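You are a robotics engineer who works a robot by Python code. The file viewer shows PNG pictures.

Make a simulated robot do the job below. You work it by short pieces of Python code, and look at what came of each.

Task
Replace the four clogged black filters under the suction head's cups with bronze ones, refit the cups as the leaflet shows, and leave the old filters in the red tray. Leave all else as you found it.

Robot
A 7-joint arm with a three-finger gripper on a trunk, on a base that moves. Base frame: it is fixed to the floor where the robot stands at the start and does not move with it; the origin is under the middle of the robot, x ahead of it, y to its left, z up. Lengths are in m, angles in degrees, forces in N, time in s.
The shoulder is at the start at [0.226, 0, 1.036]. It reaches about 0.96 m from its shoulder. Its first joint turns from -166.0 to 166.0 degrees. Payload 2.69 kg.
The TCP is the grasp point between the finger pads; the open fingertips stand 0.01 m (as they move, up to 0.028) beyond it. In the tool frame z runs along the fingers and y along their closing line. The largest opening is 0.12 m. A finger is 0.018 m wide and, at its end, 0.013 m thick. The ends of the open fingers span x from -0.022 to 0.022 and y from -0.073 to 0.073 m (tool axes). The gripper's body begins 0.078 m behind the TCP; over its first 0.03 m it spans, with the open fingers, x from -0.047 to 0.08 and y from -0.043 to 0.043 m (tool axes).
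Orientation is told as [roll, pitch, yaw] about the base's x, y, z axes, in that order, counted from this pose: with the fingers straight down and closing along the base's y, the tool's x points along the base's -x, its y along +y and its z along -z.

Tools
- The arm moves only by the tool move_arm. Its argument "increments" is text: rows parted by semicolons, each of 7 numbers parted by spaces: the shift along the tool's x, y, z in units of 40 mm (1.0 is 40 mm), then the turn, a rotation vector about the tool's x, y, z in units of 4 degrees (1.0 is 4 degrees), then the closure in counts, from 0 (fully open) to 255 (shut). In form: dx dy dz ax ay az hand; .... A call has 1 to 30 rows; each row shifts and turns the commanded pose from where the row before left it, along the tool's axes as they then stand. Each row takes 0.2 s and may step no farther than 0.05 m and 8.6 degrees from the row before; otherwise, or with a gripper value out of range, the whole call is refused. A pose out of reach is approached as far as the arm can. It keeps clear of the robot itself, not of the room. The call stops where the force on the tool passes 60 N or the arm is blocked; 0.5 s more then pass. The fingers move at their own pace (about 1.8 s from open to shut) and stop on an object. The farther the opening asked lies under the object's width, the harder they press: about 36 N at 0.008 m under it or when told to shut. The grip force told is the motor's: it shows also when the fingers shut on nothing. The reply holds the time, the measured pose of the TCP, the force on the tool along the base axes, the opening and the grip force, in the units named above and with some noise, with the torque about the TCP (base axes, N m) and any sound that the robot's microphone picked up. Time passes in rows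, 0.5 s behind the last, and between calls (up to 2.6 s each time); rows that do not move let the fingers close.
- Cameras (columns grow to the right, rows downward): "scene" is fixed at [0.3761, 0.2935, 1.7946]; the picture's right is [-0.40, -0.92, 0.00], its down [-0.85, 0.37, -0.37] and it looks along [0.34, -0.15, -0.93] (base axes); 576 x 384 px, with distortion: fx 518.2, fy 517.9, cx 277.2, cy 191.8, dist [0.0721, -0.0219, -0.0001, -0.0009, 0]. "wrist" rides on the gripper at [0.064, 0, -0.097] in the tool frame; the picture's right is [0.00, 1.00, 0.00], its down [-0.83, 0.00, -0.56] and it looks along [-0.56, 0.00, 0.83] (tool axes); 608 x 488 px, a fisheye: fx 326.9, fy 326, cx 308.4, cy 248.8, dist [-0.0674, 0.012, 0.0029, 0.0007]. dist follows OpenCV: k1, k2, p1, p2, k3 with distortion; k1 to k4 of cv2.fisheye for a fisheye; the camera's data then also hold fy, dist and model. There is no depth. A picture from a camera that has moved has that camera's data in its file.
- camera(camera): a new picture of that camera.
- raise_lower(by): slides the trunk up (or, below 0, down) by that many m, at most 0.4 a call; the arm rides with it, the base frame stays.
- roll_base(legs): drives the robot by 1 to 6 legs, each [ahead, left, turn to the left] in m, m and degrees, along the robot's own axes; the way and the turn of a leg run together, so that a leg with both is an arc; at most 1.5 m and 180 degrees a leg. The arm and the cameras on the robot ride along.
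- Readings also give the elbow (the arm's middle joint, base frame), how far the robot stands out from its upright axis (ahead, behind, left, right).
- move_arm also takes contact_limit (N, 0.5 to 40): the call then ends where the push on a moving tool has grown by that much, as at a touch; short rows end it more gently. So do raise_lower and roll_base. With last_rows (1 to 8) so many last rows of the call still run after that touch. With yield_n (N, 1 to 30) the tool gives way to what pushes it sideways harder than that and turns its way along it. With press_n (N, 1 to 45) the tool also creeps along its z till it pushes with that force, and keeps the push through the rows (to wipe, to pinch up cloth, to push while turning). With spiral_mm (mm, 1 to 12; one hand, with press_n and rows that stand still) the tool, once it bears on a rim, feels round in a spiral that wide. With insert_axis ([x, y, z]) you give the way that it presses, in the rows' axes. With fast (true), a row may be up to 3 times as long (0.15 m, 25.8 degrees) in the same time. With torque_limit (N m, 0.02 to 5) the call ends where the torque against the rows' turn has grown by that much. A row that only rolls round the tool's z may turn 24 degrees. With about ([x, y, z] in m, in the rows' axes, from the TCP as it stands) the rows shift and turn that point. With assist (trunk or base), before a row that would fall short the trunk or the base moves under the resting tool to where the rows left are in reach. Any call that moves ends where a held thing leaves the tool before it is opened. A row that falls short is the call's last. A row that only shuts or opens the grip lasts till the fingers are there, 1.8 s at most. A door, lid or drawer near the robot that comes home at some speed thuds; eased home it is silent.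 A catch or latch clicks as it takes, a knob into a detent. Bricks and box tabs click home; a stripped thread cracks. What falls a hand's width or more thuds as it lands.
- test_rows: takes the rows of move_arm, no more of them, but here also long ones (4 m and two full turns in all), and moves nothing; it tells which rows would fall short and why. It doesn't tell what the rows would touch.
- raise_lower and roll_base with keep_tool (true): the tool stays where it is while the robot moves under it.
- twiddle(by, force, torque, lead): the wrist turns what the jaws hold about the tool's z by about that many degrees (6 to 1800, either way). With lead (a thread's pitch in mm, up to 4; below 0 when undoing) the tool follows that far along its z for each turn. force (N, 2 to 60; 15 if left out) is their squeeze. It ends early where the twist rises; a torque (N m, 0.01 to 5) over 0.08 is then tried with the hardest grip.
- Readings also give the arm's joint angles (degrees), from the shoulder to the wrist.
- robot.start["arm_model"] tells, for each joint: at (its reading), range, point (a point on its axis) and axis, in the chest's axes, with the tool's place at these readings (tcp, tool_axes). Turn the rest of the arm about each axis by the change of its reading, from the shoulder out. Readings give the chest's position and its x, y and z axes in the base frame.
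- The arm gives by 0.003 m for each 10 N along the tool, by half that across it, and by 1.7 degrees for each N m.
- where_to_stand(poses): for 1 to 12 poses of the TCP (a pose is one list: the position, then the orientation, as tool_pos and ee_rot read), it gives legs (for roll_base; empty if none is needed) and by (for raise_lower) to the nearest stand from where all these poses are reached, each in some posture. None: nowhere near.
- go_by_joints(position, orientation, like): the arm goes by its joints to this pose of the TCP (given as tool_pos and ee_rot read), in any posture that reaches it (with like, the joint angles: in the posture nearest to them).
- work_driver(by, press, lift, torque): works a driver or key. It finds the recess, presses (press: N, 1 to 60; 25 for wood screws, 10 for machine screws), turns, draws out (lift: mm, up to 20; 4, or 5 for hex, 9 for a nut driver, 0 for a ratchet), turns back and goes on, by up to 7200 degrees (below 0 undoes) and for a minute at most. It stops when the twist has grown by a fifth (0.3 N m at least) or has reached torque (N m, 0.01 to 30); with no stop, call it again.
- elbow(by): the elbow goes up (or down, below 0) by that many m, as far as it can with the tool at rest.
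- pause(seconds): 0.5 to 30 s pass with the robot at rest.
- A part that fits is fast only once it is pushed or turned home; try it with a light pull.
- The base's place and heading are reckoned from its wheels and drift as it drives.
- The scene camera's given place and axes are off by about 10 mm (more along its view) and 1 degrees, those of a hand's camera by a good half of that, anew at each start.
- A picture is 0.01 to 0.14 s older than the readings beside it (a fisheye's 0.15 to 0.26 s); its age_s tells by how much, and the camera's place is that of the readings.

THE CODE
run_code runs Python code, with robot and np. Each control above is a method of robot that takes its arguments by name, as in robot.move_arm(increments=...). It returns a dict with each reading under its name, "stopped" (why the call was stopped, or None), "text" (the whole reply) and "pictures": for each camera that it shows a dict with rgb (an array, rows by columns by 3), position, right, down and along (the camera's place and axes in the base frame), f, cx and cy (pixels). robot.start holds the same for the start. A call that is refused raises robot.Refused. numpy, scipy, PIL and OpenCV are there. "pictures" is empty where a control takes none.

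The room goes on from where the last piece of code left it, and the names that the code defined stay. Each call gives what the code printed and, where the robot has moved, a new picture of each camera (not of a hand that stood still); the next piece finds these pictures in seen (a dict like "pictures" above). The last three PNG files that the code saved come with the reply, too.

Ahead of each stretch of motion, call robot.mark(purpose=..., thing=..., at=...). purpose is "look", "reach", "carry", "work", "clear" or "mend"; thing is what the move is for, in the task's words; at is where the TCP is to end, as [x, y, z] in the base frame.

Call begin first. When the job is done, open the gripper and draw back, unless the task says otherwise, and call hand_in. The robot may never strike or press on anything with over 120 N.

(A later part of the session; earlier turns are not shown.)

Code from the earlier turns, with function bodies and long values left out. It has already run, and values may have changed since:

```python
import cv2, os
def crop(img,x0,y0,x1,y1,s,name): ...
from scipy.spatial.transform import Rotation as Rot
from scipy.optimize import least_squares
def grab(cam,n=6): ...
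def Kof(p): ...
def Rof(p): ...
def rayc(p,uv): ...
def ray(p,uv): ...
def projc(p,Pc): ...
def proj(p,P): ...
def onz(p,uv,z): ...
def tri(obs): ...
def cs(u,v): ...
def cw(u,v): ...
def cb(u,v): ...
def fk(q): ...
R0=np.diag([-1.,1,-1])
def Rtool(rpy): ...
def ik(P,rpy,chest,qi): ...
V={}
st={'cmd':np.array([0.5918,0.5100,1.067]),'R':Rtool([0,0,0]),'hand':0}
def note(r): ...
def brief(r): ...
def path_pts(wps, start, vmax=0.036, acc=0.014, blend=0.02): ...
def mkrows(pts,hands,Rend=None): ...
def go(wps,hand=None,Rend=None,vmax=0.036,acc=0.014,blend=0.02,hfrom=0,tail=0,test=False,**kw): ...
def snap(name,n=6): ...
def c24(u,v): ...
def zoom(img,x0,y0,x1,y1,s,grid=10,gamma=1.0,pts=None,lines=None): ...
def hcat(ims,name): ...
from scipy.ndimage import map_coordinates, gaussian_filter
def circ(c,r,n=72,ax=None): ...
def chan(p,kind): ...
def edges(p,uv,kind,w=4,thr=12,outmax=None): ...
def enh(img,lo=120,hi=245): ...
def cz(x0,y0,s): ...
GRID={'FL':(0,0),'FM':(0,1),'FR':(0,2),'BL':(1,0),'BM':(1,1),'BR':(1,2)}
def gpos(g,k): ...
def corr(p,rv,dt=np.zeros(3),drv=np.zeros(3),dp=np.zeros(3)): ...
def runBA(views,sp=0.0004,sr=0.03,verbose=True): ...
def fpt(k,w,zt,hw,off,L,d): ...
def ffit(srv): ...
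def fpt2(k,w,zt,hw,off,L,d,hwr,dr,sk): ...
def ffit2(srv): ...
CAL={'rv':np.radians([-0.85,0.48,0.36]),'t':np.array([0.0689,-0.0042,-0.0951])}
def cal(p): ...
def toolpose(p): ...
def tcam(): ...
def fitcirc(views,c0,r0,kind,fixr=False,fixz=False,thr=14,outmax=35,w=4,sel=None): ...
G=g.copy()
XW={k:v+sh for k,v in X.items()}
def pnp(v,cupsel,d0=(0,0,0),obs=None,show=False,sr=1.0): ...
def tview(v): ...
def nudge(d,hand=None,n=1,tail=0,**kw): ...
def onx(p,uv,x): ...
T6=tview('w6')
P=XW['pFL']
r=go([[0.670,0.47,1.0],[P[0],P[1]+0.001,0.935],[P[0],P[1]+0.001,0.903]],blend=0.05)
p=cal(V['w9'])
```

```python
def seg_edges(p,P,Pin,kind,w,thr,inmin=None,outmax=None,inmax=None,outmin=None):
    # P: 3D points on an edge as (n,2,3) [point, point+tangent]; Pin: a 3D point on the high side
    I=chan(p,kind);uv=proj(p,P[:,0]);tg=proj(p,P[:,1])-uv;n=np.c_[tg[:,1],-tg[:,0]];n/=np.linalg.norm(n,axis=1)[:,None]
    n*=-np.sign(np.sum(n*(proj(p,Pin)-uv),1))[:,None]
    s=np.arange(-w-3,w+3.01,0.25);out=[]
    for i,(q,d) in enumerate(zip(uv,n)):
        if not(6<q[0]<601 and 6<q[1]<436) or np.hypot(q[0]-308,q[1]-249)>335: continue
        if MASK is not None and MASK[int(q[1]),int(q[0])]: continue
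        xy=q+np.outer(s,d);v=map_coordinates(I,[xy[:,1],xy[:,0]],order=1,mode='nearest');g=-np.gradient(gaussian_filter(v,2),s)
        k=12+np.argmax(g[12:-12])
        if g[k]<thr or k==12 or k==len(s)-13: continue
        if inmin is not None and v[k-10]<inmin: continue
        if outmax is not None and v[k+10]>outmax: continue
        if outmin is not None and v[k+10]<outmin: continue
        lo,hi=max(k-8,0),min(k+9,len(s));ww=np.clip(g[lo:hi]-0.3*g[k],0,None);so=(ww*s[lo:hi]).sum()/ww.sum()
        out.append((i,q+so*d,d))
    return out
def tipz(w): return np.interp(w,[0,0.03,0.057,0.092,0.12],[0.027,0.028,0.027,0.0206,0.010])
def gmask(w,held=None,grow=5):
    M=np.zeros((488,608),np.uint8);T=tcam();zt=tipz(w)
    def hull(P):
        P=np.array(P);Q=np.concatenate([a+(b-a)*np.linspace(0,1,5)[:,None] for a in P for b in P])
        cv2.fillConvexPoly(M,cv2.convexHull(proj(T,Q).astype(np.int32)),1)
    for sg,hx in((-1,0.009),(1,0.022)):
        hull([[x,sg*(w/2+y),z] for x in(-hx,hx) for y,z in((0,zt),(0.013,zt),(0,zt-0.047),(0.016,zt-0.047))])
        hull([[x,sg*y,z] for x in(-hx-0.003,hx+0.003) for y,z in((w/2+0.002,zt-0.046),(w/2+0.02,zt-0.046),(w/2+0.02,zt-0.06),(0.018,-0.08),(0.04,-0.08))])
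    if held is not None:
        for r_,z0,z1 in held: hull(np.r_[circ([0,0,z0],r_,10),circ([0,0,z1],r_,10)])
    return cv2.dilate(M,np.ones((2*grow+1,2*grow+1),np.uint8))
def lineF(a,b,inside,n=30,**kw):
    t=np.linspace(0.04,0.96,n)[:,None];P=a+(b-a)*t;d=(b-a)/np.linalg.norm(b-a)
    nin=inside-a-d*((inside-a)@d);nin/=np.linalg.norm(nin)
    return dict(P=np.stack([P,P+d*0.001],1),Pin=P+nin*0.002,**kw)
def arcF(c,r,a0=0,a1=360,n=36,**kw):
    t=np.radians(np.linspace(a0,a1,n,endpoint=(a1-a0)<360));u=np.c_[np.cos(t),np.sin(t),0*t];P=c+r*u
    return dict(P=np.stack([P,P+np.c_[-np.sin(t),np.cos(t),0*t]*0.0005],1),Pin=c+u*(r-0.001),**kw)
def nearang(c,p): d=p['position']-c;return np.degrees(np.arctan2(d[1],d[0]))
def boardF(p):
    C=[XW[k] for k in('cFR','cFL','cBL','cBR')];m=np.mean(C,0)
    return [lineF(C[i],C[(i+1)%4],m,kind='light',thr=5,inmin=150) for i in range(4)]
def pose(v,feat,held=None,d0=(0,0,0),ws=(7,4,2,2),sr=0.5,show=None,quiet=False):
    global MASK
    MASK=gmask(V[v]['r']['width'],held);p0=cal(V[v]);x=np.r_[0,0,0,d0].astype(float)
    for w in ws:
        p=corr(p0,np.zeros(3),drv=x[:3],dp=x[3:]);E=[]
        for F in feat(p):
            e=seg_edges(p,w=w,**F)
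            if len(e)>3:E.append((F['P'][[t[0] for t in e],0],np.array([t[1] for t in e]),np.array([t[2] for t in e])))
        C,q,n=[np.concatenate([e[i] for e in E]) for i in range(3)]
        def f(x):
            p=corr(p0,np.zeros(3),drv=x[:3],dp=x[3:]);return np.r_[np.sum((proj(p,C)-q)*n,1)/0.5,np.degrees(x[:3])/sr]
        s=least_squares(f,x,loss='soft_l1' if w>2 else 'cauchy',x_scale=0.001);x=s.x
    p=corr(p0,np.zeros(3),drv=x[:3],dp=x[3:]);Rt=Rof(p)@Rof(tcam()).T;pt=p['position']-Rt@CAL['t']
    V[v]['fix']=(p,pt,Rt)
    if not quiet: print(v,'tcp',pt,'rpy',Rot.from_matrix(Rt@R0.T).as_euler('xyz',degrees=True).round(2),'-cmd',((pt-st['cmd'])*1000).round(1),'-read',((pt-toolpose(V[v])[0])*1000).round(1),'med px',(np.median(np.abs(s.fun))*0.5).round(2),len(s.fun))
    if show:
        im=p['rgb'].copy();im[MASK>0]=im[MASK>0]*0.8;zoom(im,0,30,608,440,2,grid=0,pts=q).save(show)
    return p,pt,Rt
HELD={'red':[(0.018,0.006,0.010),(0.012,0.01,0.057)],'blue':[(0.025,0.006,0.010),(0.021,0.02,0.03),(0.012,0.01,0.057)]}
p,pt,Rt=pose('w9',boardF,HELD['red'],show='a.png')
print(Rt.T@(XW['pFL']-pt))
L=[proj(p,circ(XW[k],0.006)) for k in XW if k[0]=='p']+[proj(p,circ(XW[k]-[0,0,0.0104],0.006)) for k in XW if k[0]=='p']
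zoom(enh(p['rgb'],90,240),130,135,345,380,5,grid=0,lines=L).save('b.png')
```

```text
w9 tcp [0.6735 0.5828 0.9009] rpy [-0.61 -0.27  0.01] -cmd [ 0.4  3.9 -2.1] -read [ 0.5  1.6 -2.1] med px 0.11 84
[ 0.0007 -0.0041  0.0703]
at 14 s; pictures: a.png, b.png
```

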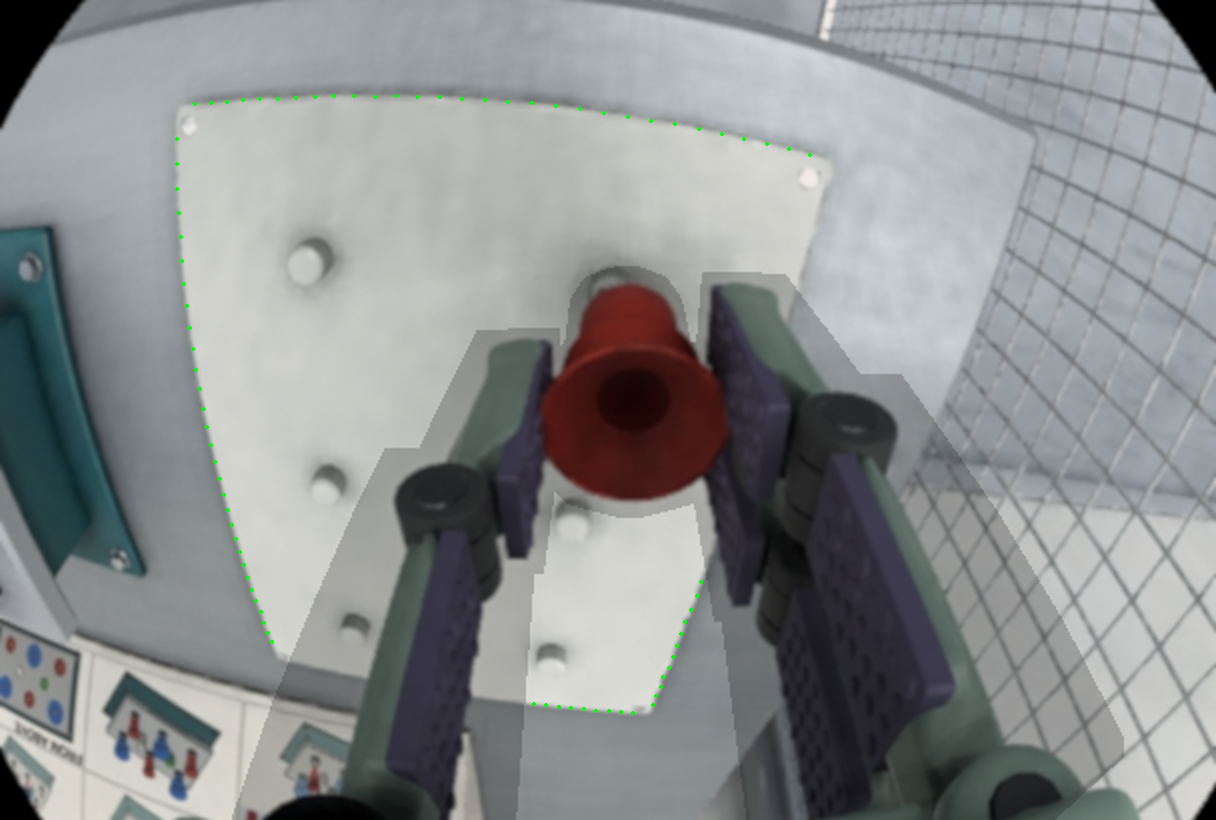

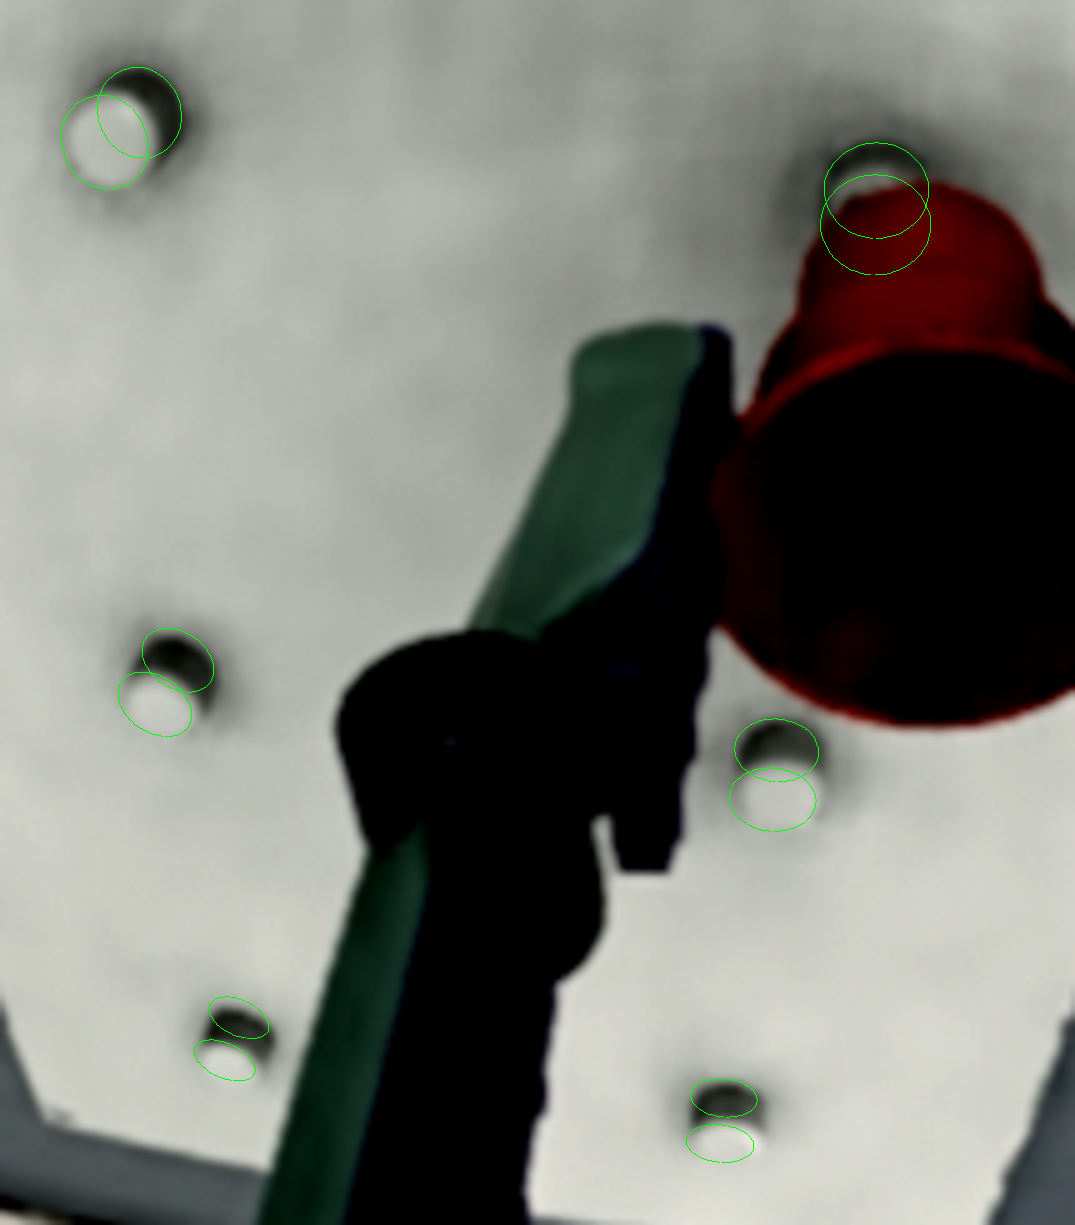

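```python
r=nudge([-0.0002,-0.0039,-0.010],n=2)
snap('w10')
p,pt,Rt=pose('w10',boardF,HELD['red'],sr=0.15)
print(Rt.T@(XW['pFL']-pt))
L=[proj(p,circ(XW[k],0.006)) for k in XW if k[0]=='p']+[proj(p,circ(XW[k]-[0,0,0.0104],0.006)) for k in XW if k[0]=='p']
zoom(enh(p['rgb'],60,240),130,135,360,320,4,grid=0,lines=L).save('b.png')
```

```text
t 14.7 | tool_pos [0.6725, 0.5761, 0.8926] | ee_rot [0.1, 0.2, 0.0] | ft_force [0.8, 1.1, -0.6] | ft_torque [-0.02, 0.0, 0.0] | width 0.0338 | grasp_force 30.4 | stopped None
    ["joints allow a turn about the tool's z of: [160.0, -180.0]"]
w10 tcp [0.6735 0.5794 0.8928] rpy [-0.61 -0.09 -0.1 ] -cmd [ 0.6  4.3 -0.2] -read [ 1.5  3.7 -0.8] med px 0.18 86
[ 0.0005 -0.0008  0.0622]
at 15 s; pictures: scene, wrist, b.png
```

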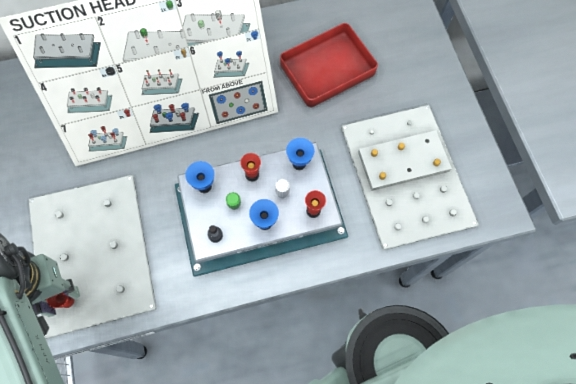

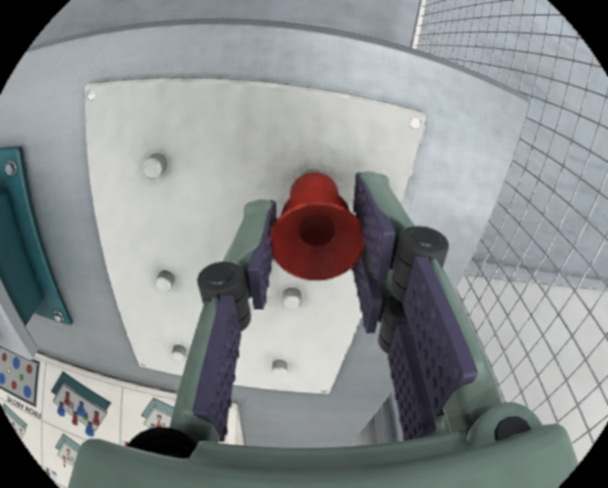

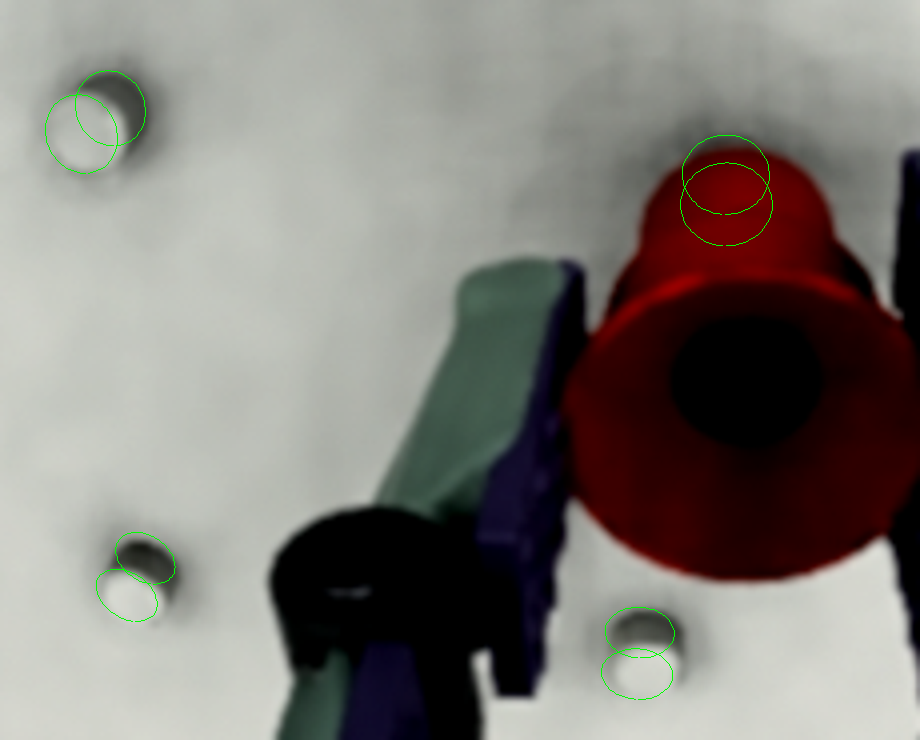

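```python
c0=st['cmd'].copy()
r=nudge([0,-0.0005,-0.019],n=6,contact_limit=3)
print(np.array(r['tool_pos'])-c0)
snap('w11')
p,pt,Rt=pose('w11',boardF,HELD['red'],sr=0.15)
print(Rt.T@(XW['pFL']-pt))
print(fitcirc([tview('w11')],[0,0.0,0.008],0.0181,'red',fixr=True))
```

```text
t 16.5 | tool_pos [0.6719, 0.5756, 0.878] | ee_rot [0.1, 0.2, 0.1] | ft_force [1.1, -0.2, 0.3] | ft_torque [0.04, 0.03, 0.02] | width 0.0338 | grasp_force 31.3 | stopped stopped in row 6: the force on the tool changed by as much as was asked; the commanded pose now lies on the row's line, as far along as the tool got
    ["joints allow a turn about the tool's z of: [160.0, -180.0]", "stopped in row 6: the force on the tool changed by as much as was asked; the commanded pose now lies on the row's line, as far along as the tool got"]
[-0.001   0.0006 -0.015 ]
w11 tcp [0.6735 0.5776 0.8738] rpy [-0.72 -0.18 -0.01] -cmd [ 1.6  2.  -4.2] -read [ 0.4  1.2 -5.3] med px 0.13 87
[0.0005 0.0009 0.0432]
(array([0.0005, 0.0004, 0.0077, 0.0181]), np.float64(0.5), 42)
at 16 s; pictures: scene, wrist
```

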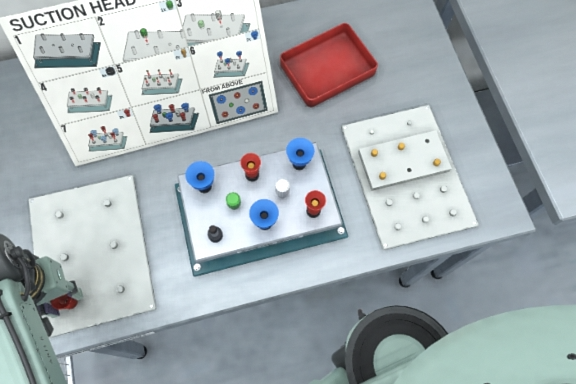

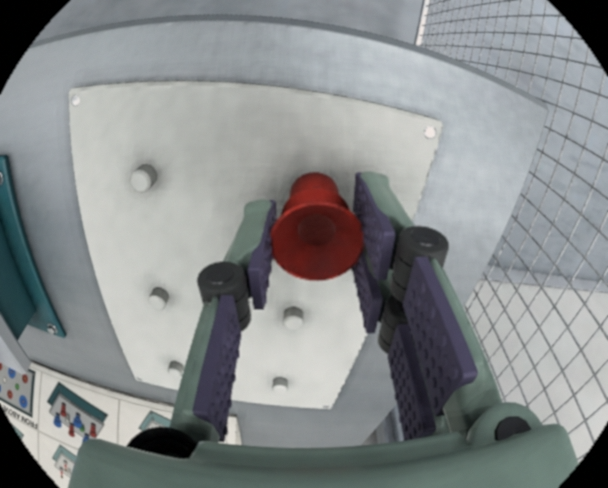

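```python
PARK={'FL':('pFL',V['w11']['fix'][1].copy())}
st['cmd']=np.array([0.6729,0.5746,0.876])
robot.mark(purpose='clear',thing='red cup on its peg',at=[0.673,0.575,0.92])
r=nudge([0,0,0],hand=150)
B=gpos(G,'BL');print(B)
robot.mark(purpose='reach',thing='blue cup, back left',at=[B[0],B[1],0.953])
r=go([st['cmd']+[0,0,0.07],[0.72,0.42,1.0],[B[0],B[1]+0.001,1.005],[B[0],B[1]+0.001,0.954]],hand=100,blend=0.035)
snap('w12')
c,e,n=fitcirc([tview('w12')],[0,0.0,0.009],0.0252,'blue',fixr=True,w=9);print(c,e,n,r['joint angles'])
zoom(V['w12']['rgb'],160,110,470,350,3,grid=0,lines=[proj(tcam(),circ(c[:3],c[3]))]).save('a.png')
```

```text
t 17.2 | tool_pos [0.6719, 0.5758, 0.8776] | ee_rot [0.1, 0.2, 0.1] | ft_force [-0.3, 0.8, -0.3] | ft_torque [0.02, 0.01, 0.0] | width 0.0492 | grasp_force 0.0 | stopped None
    ['mean force: [-0.13, 0.19, 0.33]', "joints allow a turn about the tool's z of: [160.0, -180.0]"]
[0.7609 0.2766 0.9446]
t 20.5 | tool_pos [0.7601, 0.2776, 0.9573] | ee_rot [0.1, 0.2, 0.1] | ft_force [0.2, 0.0, 0.7] | ft_torque [-0.03, 0.02, 0.02] | width 0.0724 | grasp_force 0.1 | stopped None
    ["joints allow a turn about the tool's z of: [210.0, -50.0]"]
[0.0009 0.0023 0.0109 0.0252] 0.35 59 [-78.0, 107.7, 76.4, 113.6, -111.7, -94.9, -38.7]
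at 20 s; pictures: scene, wrist, a.png
```

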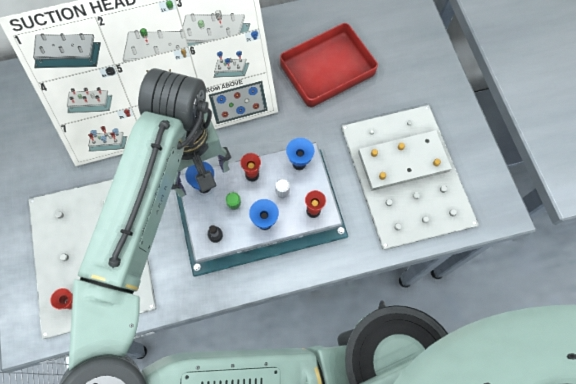

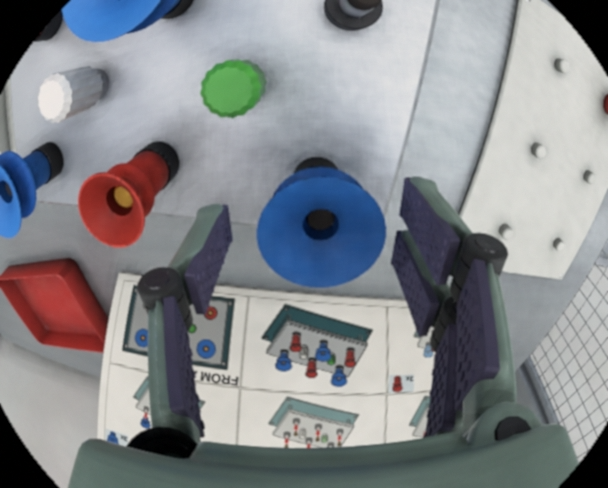

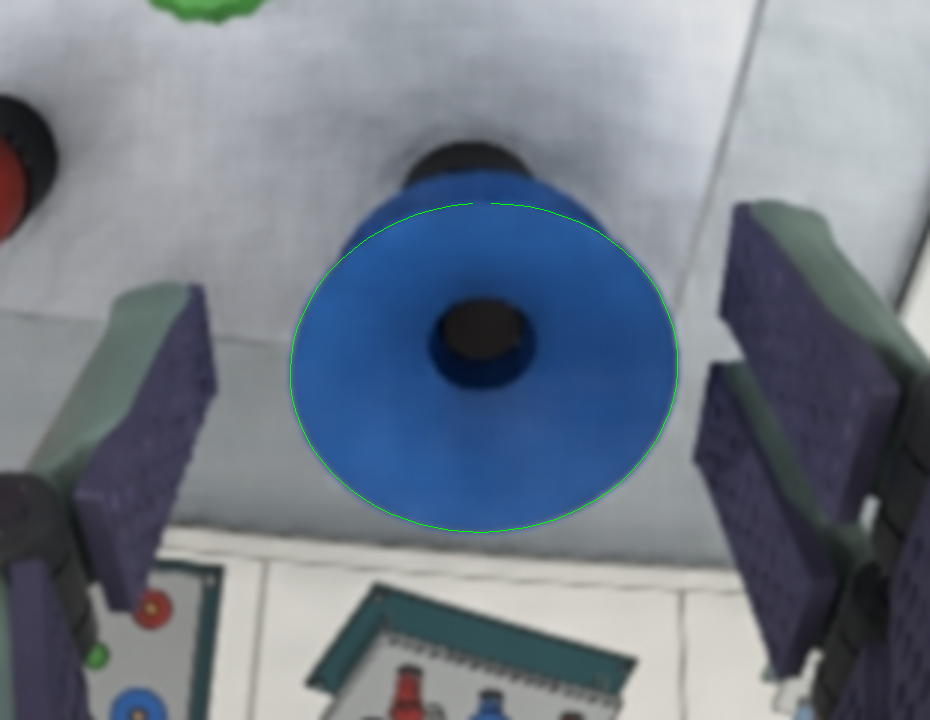

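```python
def grasp(c,target,hmid,hand,tail=2):
    d=st['R']@(np.array(c[:3])-np.array(target))
    rows,p,R=mkrows([st['cmd']+d,st['cmd']+d],[hmid,hand]);rows+=['0 0 0 0 0 0 %d'%hand]*tail
    r=note(robot.move_arm(increments='; '.join(rows)));st.update(cmd=p,hand=hand);brief(r);return r
r=grasp(c,[0.0003,0.0004,0.008],122,180)
snap('w13')
c,e,n=fitcirc([tview('w13')],[0,0.0,0.008],0.0252,'blue',fixr=True,w=5);print(c,e,n)
zoom(V['w13']['rgb'],220,130,410,320,4,grid=0,lines=[proj(tcam(),circ(c[:3],c[3]))]).save('a.png')
```

```text
t 22.0 | tool_pos [0.7604, 0.2805, 0.9543] | ee_rot [0.0, 0.1, 0.1] | ft_force [1.0, -1.8, -0.4] | ft_torque [-0.02, 0.01, 0.0] | width 0.047 | grasp_force 35.5 | stopped None
    ['mean force: [0.41, -1.01, 0.09]', "joints allow a turn about the tool's z of: [210.0, -50.0]"]
[0.0005 0.0004 0.0075 0.0252] 0.37 37
at 22 s; pictures: scene, wrist, a.png
```

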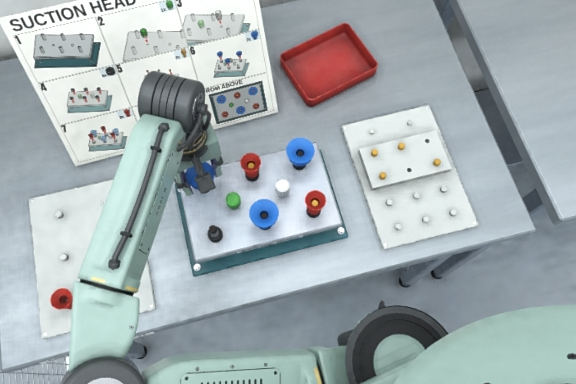

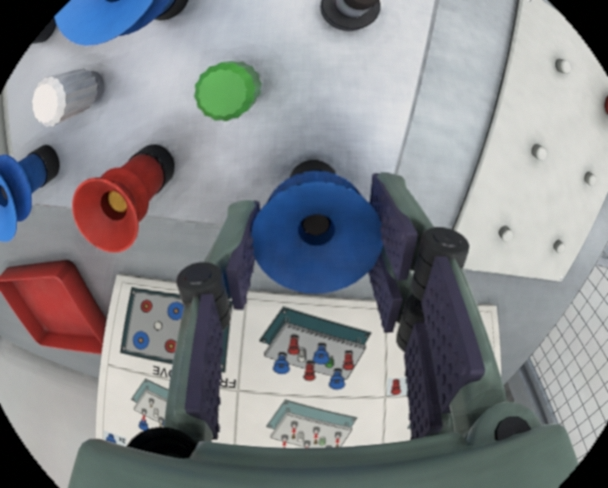

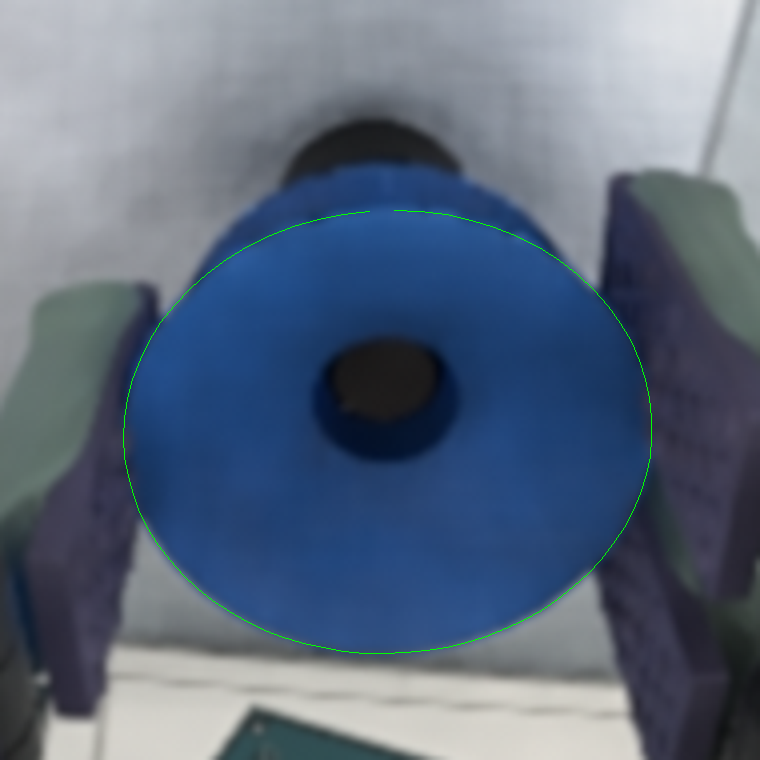

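```python
def pull(h=0.056):
    c=st['cmd'];pts=[c+[0,0,z] for z in (0.002,0.005,0.009,0.015,0.025,0.038,0.05,h)]
    rows,p,R=mkrows(pts,[st['hand']]*len(pts));r=note(robot.move_arm(increments='; '.join(rows)));st.update(cmd=p)
    if r['stopped']: st['cmd']=np.array(r['tool_pos'])
    brief(r);return r
HEADCMD={'FL':np.array([0.665,0.2939,0.9545]),'BL':st['cmd'].copy()}
robot.mark(purpose='work',thing='blue cup, back left: pull it off',at=list(st['cmd']+[0,0,0.056]))
r=pull();snap('w14')
c,e,n=fitcirc([tview('w14')],[0,0.0,0.008],0.0252,'blue',fixr=True,w=5);print(c,e,n)
zoom(V['w14']['rgb'],220,110,410,320,4,grid=0,lines=[proj(tcam(),circ(c[:3],c[3]))]).save('a.png')
if not r['stopped'] and abs(c[2]-0.0075)<0.002 and r['width']>0.045:
    P=XW['pML']
    robot.mark(purpose='carry',thing='blue cup to a parking peg',at=[P[0],P[1],0.876])
    r=go([[0.76,0.46,1.0],[P[0],P[1]-0.003,0.935],[P[0],P[1]-0.003,0.896]],blend=0.05)
    snap('w15');p,pt,Rt=pose('w15',boardF,HELD['blue'],sr=0.15);print(Rt.T@(P-pt))
    L=[proj(p,circ(XW[k],0.006)) for k in XW if k[0]=='p']+[proj(p,circ(XW[k]-[0,0,0.0104],0.006)) for k in XW if k[0]=='p']
    zoom(enh(p['rgb'],30,240),110,0,440,330,3,grid=0,lines=L).save('b.png')
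```

```text
t 24.0 | tool_pos [0.7594, 0.28, 1.0102] | ee_rot [0.1, 0.2, 0.1] | ft_force [0.5, 0.5, -0.9] | ft_torque [0.02, -0.03, 0.0] | width 0.047 | grasp_force 35.4 | stopped None
    ["joints allow a turn about the tool's z of: [210.0, -20.0]", 'heard: pop']
[0.0006 0.0005 0.0074 0.0252] 0.44 41
t 26.8 | tool_pos [0.7571, 0.562, 0.8989] | ee_rot [0.1, 0.2, 0.1] | ft_force [-0.6, 0.3, -0.1] | ft_torque [0.04, 0.03, 0.01] | width 0.047 | grasp_force 35.5 | stopped None
    ["joints allow a turn about the tool's z of: [160.0, -170.0]"]
w15 tcp [0.7574 0.5623 0.8962] rpy [ 0.07  0.09 -0.31] -cmd [-0.3  1.7  0.2] -read [ 0.9  1.3 -2. ] med px 0.13 64
[-0.0004  0.0012  0.0655]
at 27 s; pictures: scene, wrist, a.png, b.png
```

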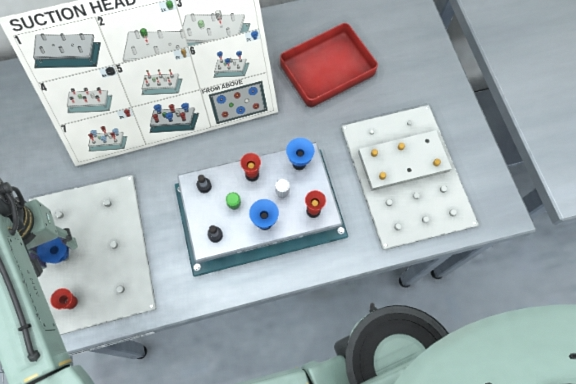

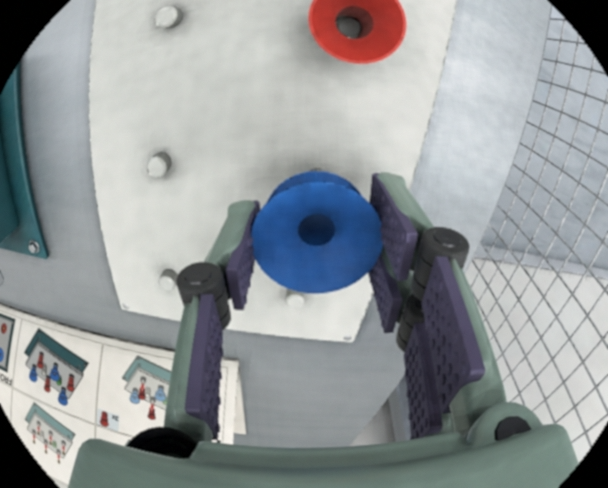

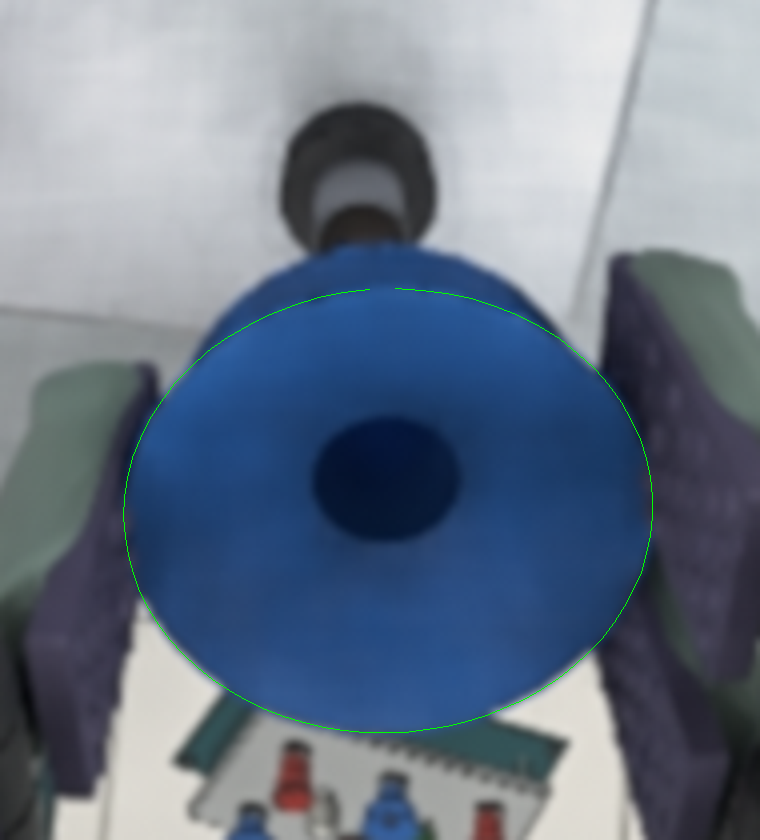

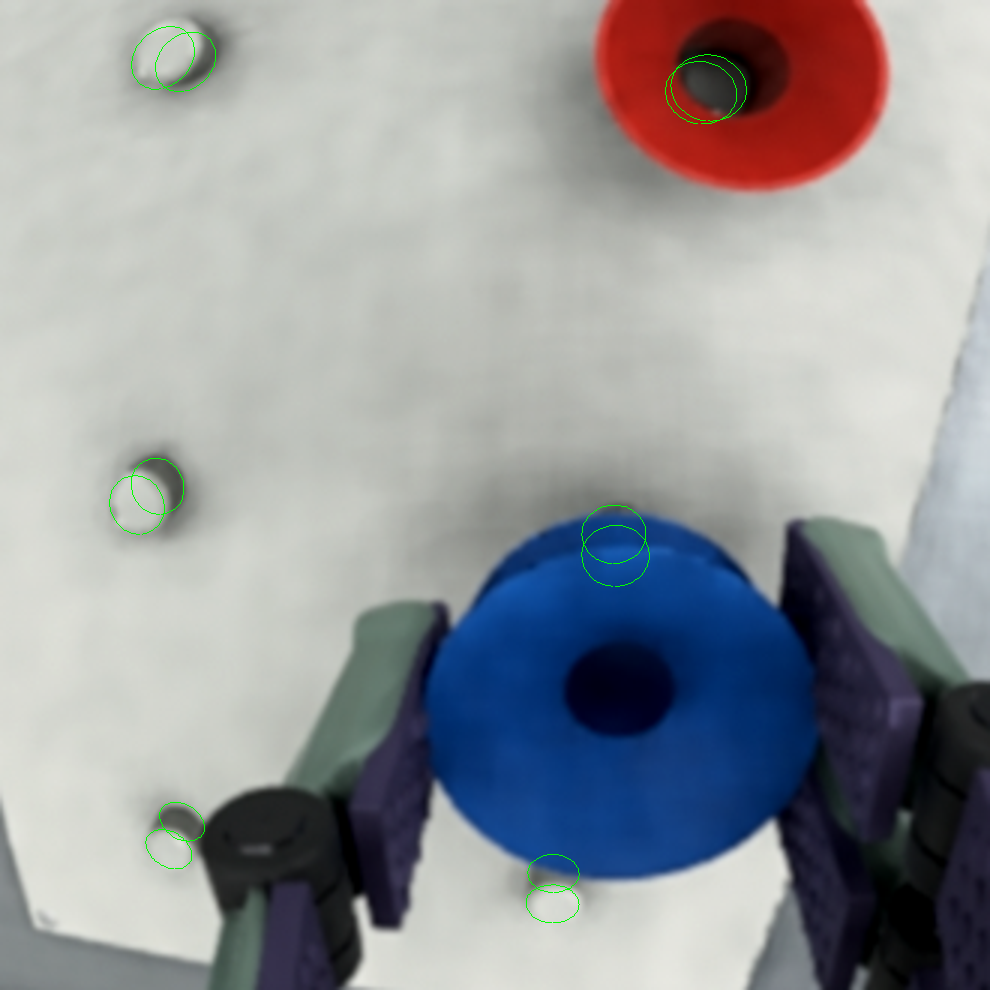

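```python
PG={'pFR':(0,0),'pFL':(0,1),'pMR':(1,0),'pML':(1,1),'pBR':(2,0),'pBL':(2,1)}
# b: x,y,z (board centre), yaw, half len, half wid, peg off x,y, pitch x,y, peg h, r top, r base
Bp=np.array([0.7506,0.5195,0.8202,np.radians(-9.2),0.136,0.101,0,0,0.0857,0.091,0.0104,0.006,0.006])
def bgeom(b):
    e1=np.array([np.cos(b[3]),np.sin(b[3]),0]);e2=np.array([-np.sin(b[3]),np.cos(b[3]),0]);c=b[:3]
    C=[c+s*b[4]*e1+t*b[5]*e2 for s,t in((-1,-1),(-1,1),(1,1),(1,-1))]
    P={k:c+(b[6]+(i-1)*b[8])*e1+(b[7]+(j-0.5)*b[9])*e2+[0,0,b[10]] for k,(i,j) in PG.items()}
    return C,P
def boardF2(p,b=None,skip=()):
    b=Bp if b is None else b;C,P=bgeom(b)
    F=[lineF(C[i],C[(i+1)%4],b[:3],kind='light',thr=5,inmin=150,n=24) for i in range(4)]
    for k,c in P.items():
        if k in skip: continue
        d=p['position']-c
        if np.hypot(d[0],d[1])/d[2]<0.3: continue
        a=nearang(c,p)
        F.append(arcF(c,b[11],a-50,a+50,n=7,kind='light',thr=5,inmin=120))
        F.append(arcF(c-[0,0,b[10]],b[12],a-70,a+70,n=7,kind='dark',thr=4,outmax=140))
    return F
def modelBA(views,featf,m0,msig,sp=0.002,sr=0.15,its=3,freemount=True):
    global MASK
    nm=len(m0);x=np.r_[m0,np.zeros(3),np.zeros(6*len(views))];base={v:cal(V[v]) for v in views}
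    for i,v in enumerate(views):
        if 'fix' in V[v]:
            q=V[v]['fix'][0];x[nm+3+6*i:nm+6+6*i]=Rot.from_matrix(Rof(q)@Rof(base[v]).T).as_rotvec();x[nm+6+6*i:nm+9+6*i]=q['position']-base[v]['position']
    def cam(x,i): return corr(base[views[i]],x[nm:nm+3],drv=x[nm+3+6*i:nm+6+6*i],dp=x[nm+6+6*i:nm+9+6*i])
    for it in range(its):
        E=[];ref=[cam(x,i) for i in range(len(views))]
        for i,v in enumerate(views):
            MASK=gmask(V[v]['r']['width'],HELD.get(V[v].get('held')));ee=[]
            for j,F in enumerate(featf(ref[i],x[:nm],v)):
                e=seg_edges(ref[i],w=2 if it else 2.5,**F)
                if len(e)>2: ee.append((j,[t[0] for t in e],np.array([t[1] for t in e]),np.array([t[2] for t in e])))
            E.append((ee,np.concatenate([e[2] for e in ee]),np.concatenate([e[3] for e in ee])))
        cache={}
        def f(x):
            key=x[:nm].tobytes()
            if key not in cache:
                cache[key]=[]
                for i,v in enumerate(views):
                    Fs=featf(ref[i],x[:nm],v);cache[key].append(np.concatenate([Fs[j]['P'][idx,0] for j,idx,_,_ in E[i][0]]))
            res=[np.sum((proj(cam(x,i),cache[key][i])-E[i][1])*E[i][2],1)/0.4 for i in range(len(views))]
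            d=x[nm+3:].reshape(-1,6)
            return np.concatenate(res+[(x[:nm]-m0)/msig,np.degrees(x[nm:nm+3])/(0.2 if freemount else 1e-3),np.degrees(d[:,:3]).ravel()/sr,d[:,3:].ravel()/sp])
        s=least_squares(f,x,loss='soft_l1',x_scale=0.001,max_nfev=25);x=s.x
    print('model',x[:nm],'mount',np.degrees(x[nm:nm+3]).round(2),'med',np.median(np.abs(s.fun))*0.4)
    for i,v in enumerate(views):
        p=cam(x,i);Rt=Rof(p)@Rof(tcam()).T;V[v]['fix']=(p,p['position']-Rt@CAL['t'],Rt)
        print(v,np.degrees(x[nm+3+6*i:nm+6+6*i]).round(2),(x[nm+6+6*i:nm+9+6*i]*1000).round(1),len(E[i][1]))
    return x[:nm],x[nm:nm+3]
for v in ['w6','w7','w8','w9','w10','w11']:V[v]['held']='red'
for v in ['w13','w14','w15']:V[v]['held']='blue'
V['w4']['fix']=pnp('w4',list(GRID),d0=(0,-0.003,0))
SK={'w15':['pFL','pML'],'w9':['pFL'],'w10':['pFL'],'w11':['pFL']}
Bp,mr=modelBA(['w1','w2','w3','w4','w9','w10','w11','w15'],lambda p,b,v:boardF2(p,b,SK.get(v,())),Bp,np.full(13,0.01))
C,PP=bgeom(Bp);print(PP)
p,pt,Rt=V['w15']['fix'];print(Rt.T@(PP['pML']-pt))
for v in ['w9','w10','w11']: print(V[v]['fix'][2].T@(PP['pFL']-V[v]['fix'][1]))
L=[proj(p,circ(c,Bp[11])) for c in PP.values()]+[proj(p,circ(c-[0,0,Bp[10]],Bp[12])) for c in PP.values()]
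zoom(enh(p['rgb'],30,240),110,0,440,330,3,grid=0,lines=L).save('b.png')
```

```text
w4 true tcp [0.6666 0.2891 0.9532] rpy [ 0.13  0.02 -0.09] minus cam-read mm [-0.8 -3.7 -1.3] drv [ 0.04 -0.05 -0.18] rms 0.47 292
model [ 0.7492  0.5191  0.8232 -0.1558  0.1349  0.0996  0.0005  0.0002  0.0855  0.0905  0.0086  0.0056  0.006 ] mount [-0.02  0.04 -0.07] med 0.16508588102548052
w1 [ 0.02 -0.02  0.05] [-0.4 -0.8  1.6] 180
w2 [0.05 0.01 0.16] [-0.6  0.1  0.8] 131
w3 [-0.02 -0.17 -0.16] [-1.1  2.7 -0.8] 110
w4 [-0.15 -0.22 -0.06] [-1.  -0.3 -1.3] 96
w9 [ 0.01  0.08 -0.05] [ 0.6 -0.6  0.9] 118
w10 [0.06 0.06 0.01] [1.3 1.  1.7] 125
w11 [-0.08  0.    0.08] [ 0.1 -1.  -2.6] 125
w15 [0.06 0.19 0.01] [ 1.4 -0.1 -0.9] 74
{'pFR': array([0.6582, 0.4879, 0.8318]), 'pFL': array([0.6723, 0.5772, 0.8318]), 'pMR': array([0.7427, 0.4746, 0.8318]), 'pML': array([0.7567, 0.564 , 0.8318]), 'pBR': array([0.8271, 0.4614, 0.8318]), 'pBL': array([0.8412, 0.5507, 0.8318])}
[0.0006 0.0026 0.0653]
[ 0.0011 -0.0036  0.072 ]
[0.0008 0.0002 0.0635]
[0.0008 0.0018 0.0447]
at 27 s; pictures: b.png
```

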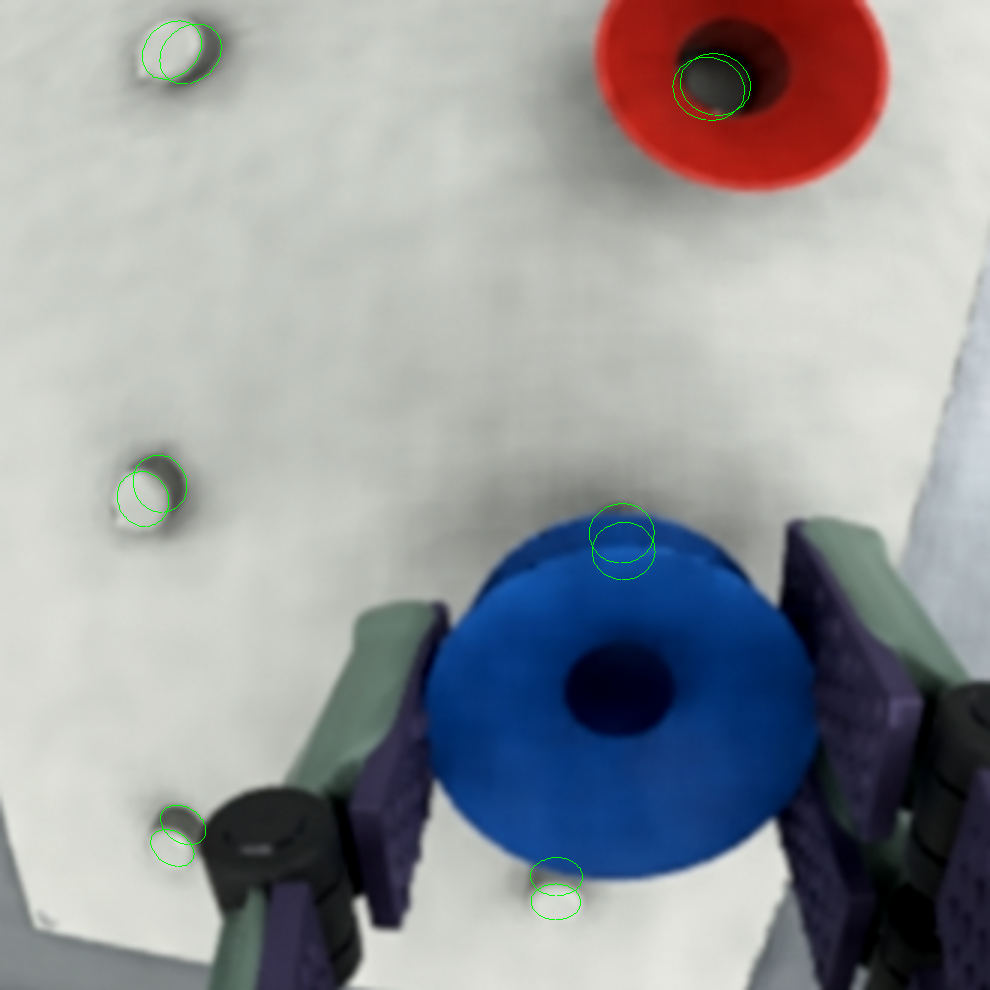

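```python
def setdown(off,gap,drop,limit=3,extra=0.003):
    # off: wanted shift in tool x,y ; gap: free drop used for the shift ; drop: expected way to the touch
    d=st['R']@np.array([off[0],off[1],0]);c=st['cmd']
    zs=np.linspace(gap,drop+extra,int(np.ceil((drop+extra-gap)/0.004))+1)
    pts=[c+d+[0,0,-gap*0.6]]+[c+d+[0,0,-z] for z in zs]
    rows,p,R=mkrows(pts,[st['hand']]*len(pts));r=note(robot.move_arm(increments='; '.join(rows),contact_limit=limit))
    st['cmd']=p.copy()
    if r['stopped']: st['cmd'][2]=c[2]-drop
    brief(r);return r
r=setdown([0,0.0024],0.007,0.0206)
snap('w16');V['w16']['held']='blue'
p,pt,Rt=pose('w16',lambda p:boardF2(p,skip=['pFL','pML']),HELD['blue'],sr=0.15);print(Rt.T@(PP['pML']-pt))
print(fitcirc([tview('w16')],[0,0.0,0.008],0.0252,'blue',fixr=True,w=5))
```

```text
t 29.0 | tool_pos [0.7564, 0.5628, 0.8771] | ee_rot [0.1, 0.2, 0.1] | ft_force [-0.5, -0.2, 0.1] | ft_torque [-0.01, 0.02, -0.02] | width 0.047 | grasp_force 35.6 | stopped stopped in row 7: the force on the tool changed by as much as was asked; the commanded pose now lies on the row's line, as far along as the tool got
    ["joints allow a turn about the tool's z of: [160.0, -170.0]", "stopped in row 7: the force on the tool changed by as much as was asked; the commanded pose now lies on the row's line, as far along as the tool got"]
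w16 tcp [0.7576 0.5627 0.8766] rpy [0.12 0.09 0.22] -cmd [-0.1 -0.3  1.2] -read [ 0.1  0.2 -2. ] med px 0.18 92
[0.0008 0.0011 0.0448]
(array([0.0006, 0.0005, 0.0076, 0.0252]), np.float64(0.22), 46)
at 29 s; pictures: scene, wrist
```

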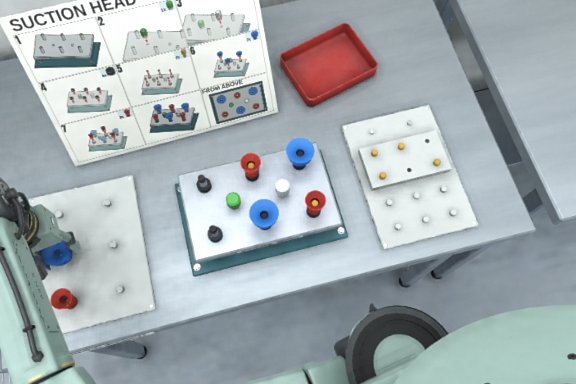

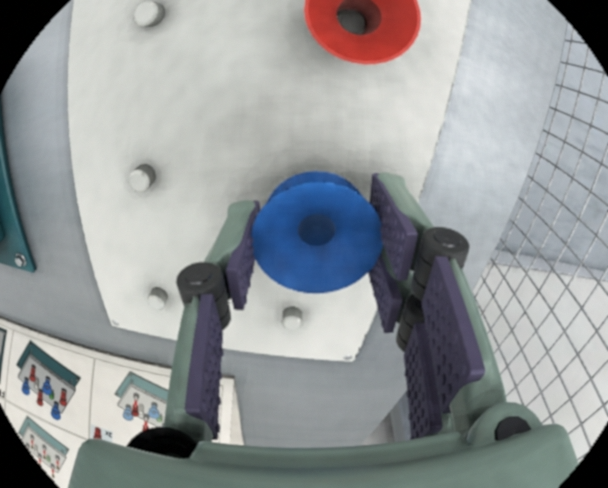

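```python
PARK['FL']=('pFL',np.array([0.6729,0.5746,0.876]));PARK['BL']=('pML',st['cmd'].copy())
robot.mark(purpose='clear',thing='blue cup on its peg',at=list(st['cmd']+[0,0,0.05]))
r=nudge([0,0,0],hand=112)
B=gpos(G,'BR');print(B)
robot.mark(purpose='reach',thing='blue cup, back right',at=[B[0],B[1],0.953])
r=go([st['cmd']+[0,0,0.07],[0.75,0.40,1.0],[B[0],B[1]+0.002,1.005],[B[0],B[1]+0.002,0.953]],hand=100,blend=0.035)
snap('w17')
c,e,n=fitcirc([tview('w17')],[0,0.0,0.009],0.0252,'blue',fixr=True,w=9);print(c,e,n,r['joint angles'],r['elbow'])
zoom(V['w17']['rgb'],160,110,470,350,2,grid=0,lines=[proj(tcam(),circ(c[:3],c[3]))]).save('a.png')
```

```text
t 29.7 | tool_pos [0.7567, 0.5641, 0.8771] | ee_rot [0.1, 0.2, 0.1] | ft_force [-0.8, -0.2, -0.4] | ft_torque [-0.01, 0.02, -0.01] | width 0.0672 | grasp_force 0.0 | stopped None
    ['mean force: [-0.02, 0.26, -0.04]', "joints allow a turn about the tool's z of: [160.0, -170.0]"]
[0.7321 0.0976 0.9446]
t 34.0 | tool_pos [0.7307, 0.1011, 0.9567] | ee_rot [0.1, 0.2, 0.1] | ft_force [0.6, -0.4, -0.3] | ft_torque [0.0, -0.03, 0.02] | width 0.0731 | grasp_force 0.0 | stopped None
    ["joints allow a turn about the tool's z of: [240.0, -110.0]"]
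[0.0003 0.0016 0.0098 0.0252] 0.25 58 [-58.2, 108.5, 73.7, 122.2, -114.3, -93.4, -67.5] [0.565, 0.4194, 1.1522]
at 34 s; pictures: scene, wrist, a.png
```

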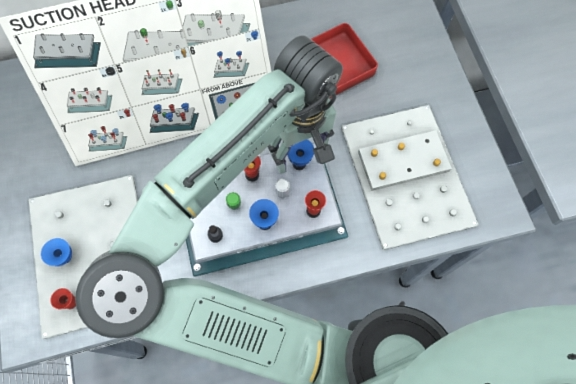

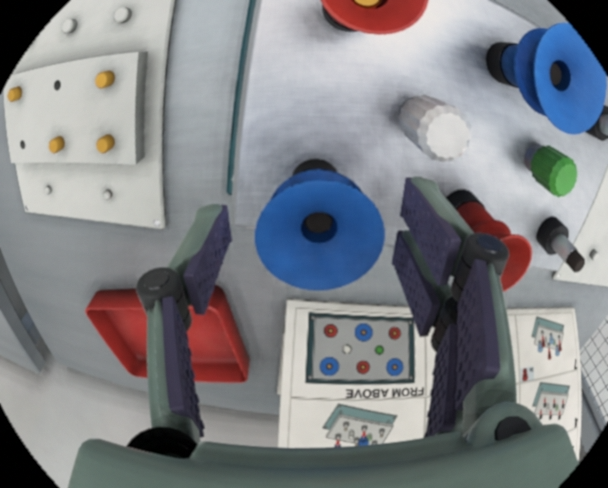

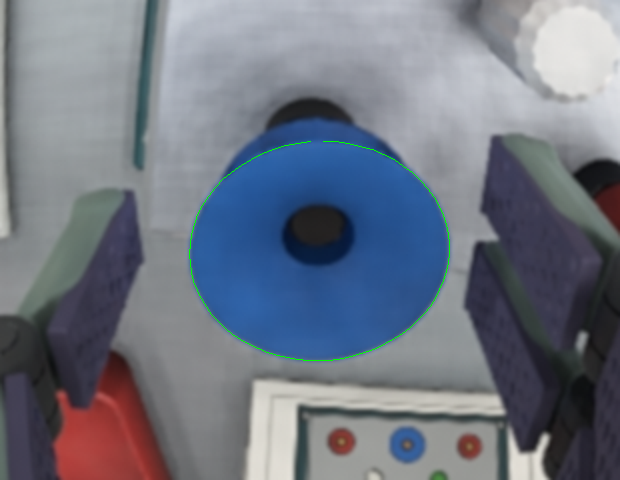

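```python
def take_blue(k,c,peg,via,vn,skip,dy=-0.001):
    r=grasp(c,[0.0003,0.0005,0.008],122,180,tail=1);HEADCMD[k]=st['cmd'].copy()
    snap(vn+'g')['held']='blue'
    c,e,n=fitcirc([tview(vn+'g')],[0,0.0,0.008],0.0252,'blue',fixr=True,w=5);print(c,e,n)
    if not(0.045<r['width']<0.049 and abs(c[0])<0.0015 and np.hypot(*r['ft_force'][:2])<7): return
    robot.mark(purpose='work',thing='blue cup: pull it off',at=list(st['cmd']+[0,0,0.066]))
    r=pull(0.066);snap(vn+'p')['held']='blue'
    c,e,n=fitcirc([tview(vn+'p')],[0,0.0,0.008],0.0252,'blue',fixr=True,w=5);print(c,e,n)
    if r['stopped'] or abs(c[2]-0.0075)>0.002 or r['width']<0.045: return
    P=PP[peg];robot.mark(purpose='carry',thing='blue cup to a parking peg',at=[P[0],P[1],0.876])
    r=go(via+[[P[0]+0.0008,P[1]+dy,0.94],[P[0]+0.0008,P[1]+dy,0.896]],blend=0.05)
    snap(vn+'h')['held']='blue';p,pt,Rt=pose(vn+'h',lambda p:boardF2(p,skip=skip),HELD['blue'],sr=0.15);o=Rt.T@(P-pt);print(o)
    L=[proj(p,circ(q,Bp[11])) for q in PP.values()]+[proj(p,circ(q-[0,0,Bp[10]],Bp[12])) for q in PP.values()]
    hcat([zoom(V[vn+'p']['rgb'],240,110,390,310,3,grid=0),zoom(enh(p['rgb'],30,240),200,0,500,340,2.2,grid=0,lines=L)],'b.png')
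    return o
o=take_blue('BR',c,'pMR',[[0.738,0.30,1.02],[0.742,0.43,1.005]],'br',['pFL','pML','pMR'])
```

```text
t 35.1 | tool_pos [0.7323, 0.1017, 0.9541] | ee_rot [0.0, 0.2, 0.1] | ft_force [0.0, 0.3, 0.4] | ft_torque [0.01, 0.01, -0.06] | width 0.0471 | grasp_force 35.5 | stopped None
    ['mean force: [0.3, 0.61, 0.12]', "joints allow a turn about the tool's z of: [240.0, -110.0]"]
[0.001  0.0005 0.0073 0.0252] 0.38 39
t 37.2 | tool_pos [0.731, 0.1013, 1.0201] | ee_rot [0.1, 0.2, 0.1] | ft_force [0.6, -0.9, -1.0] | ft_torque [-0.02, 0.0, -0.03] | width 0.0471 | grasp_force 36.3 | stopped None
    ["joints allow a turn about the tool's z of: [240.0, -110.0]", 'heard: pop']
[0.0011 0.0005 0.0072 0.0252] 0.26 39
t 40.5 | tool_pos [0.7424, 0.4736, 0.8972] | ee_rot [0.1, 0.2, 0.1] | ft_force [0.9, -0.4, -0.7] | ft_torque [-0.03, 0.0, 0.02] | width 0.0471 | grasp_force 35.3 | stopped None
    ["joints allow a turn about the tool's z of: [180.0, -160.0]"]
brh tcp [0.7434 0.4727 0.8987] rpy [0.05 0.09 0.13] -cmd [-0.  -0.9  2.7] -read [ 0.5 -1.5  0.3] med px 0.1 41
[0.0007 0.0019 0.0669]
at 40 s; pictures: scene, wrist, b.png
```

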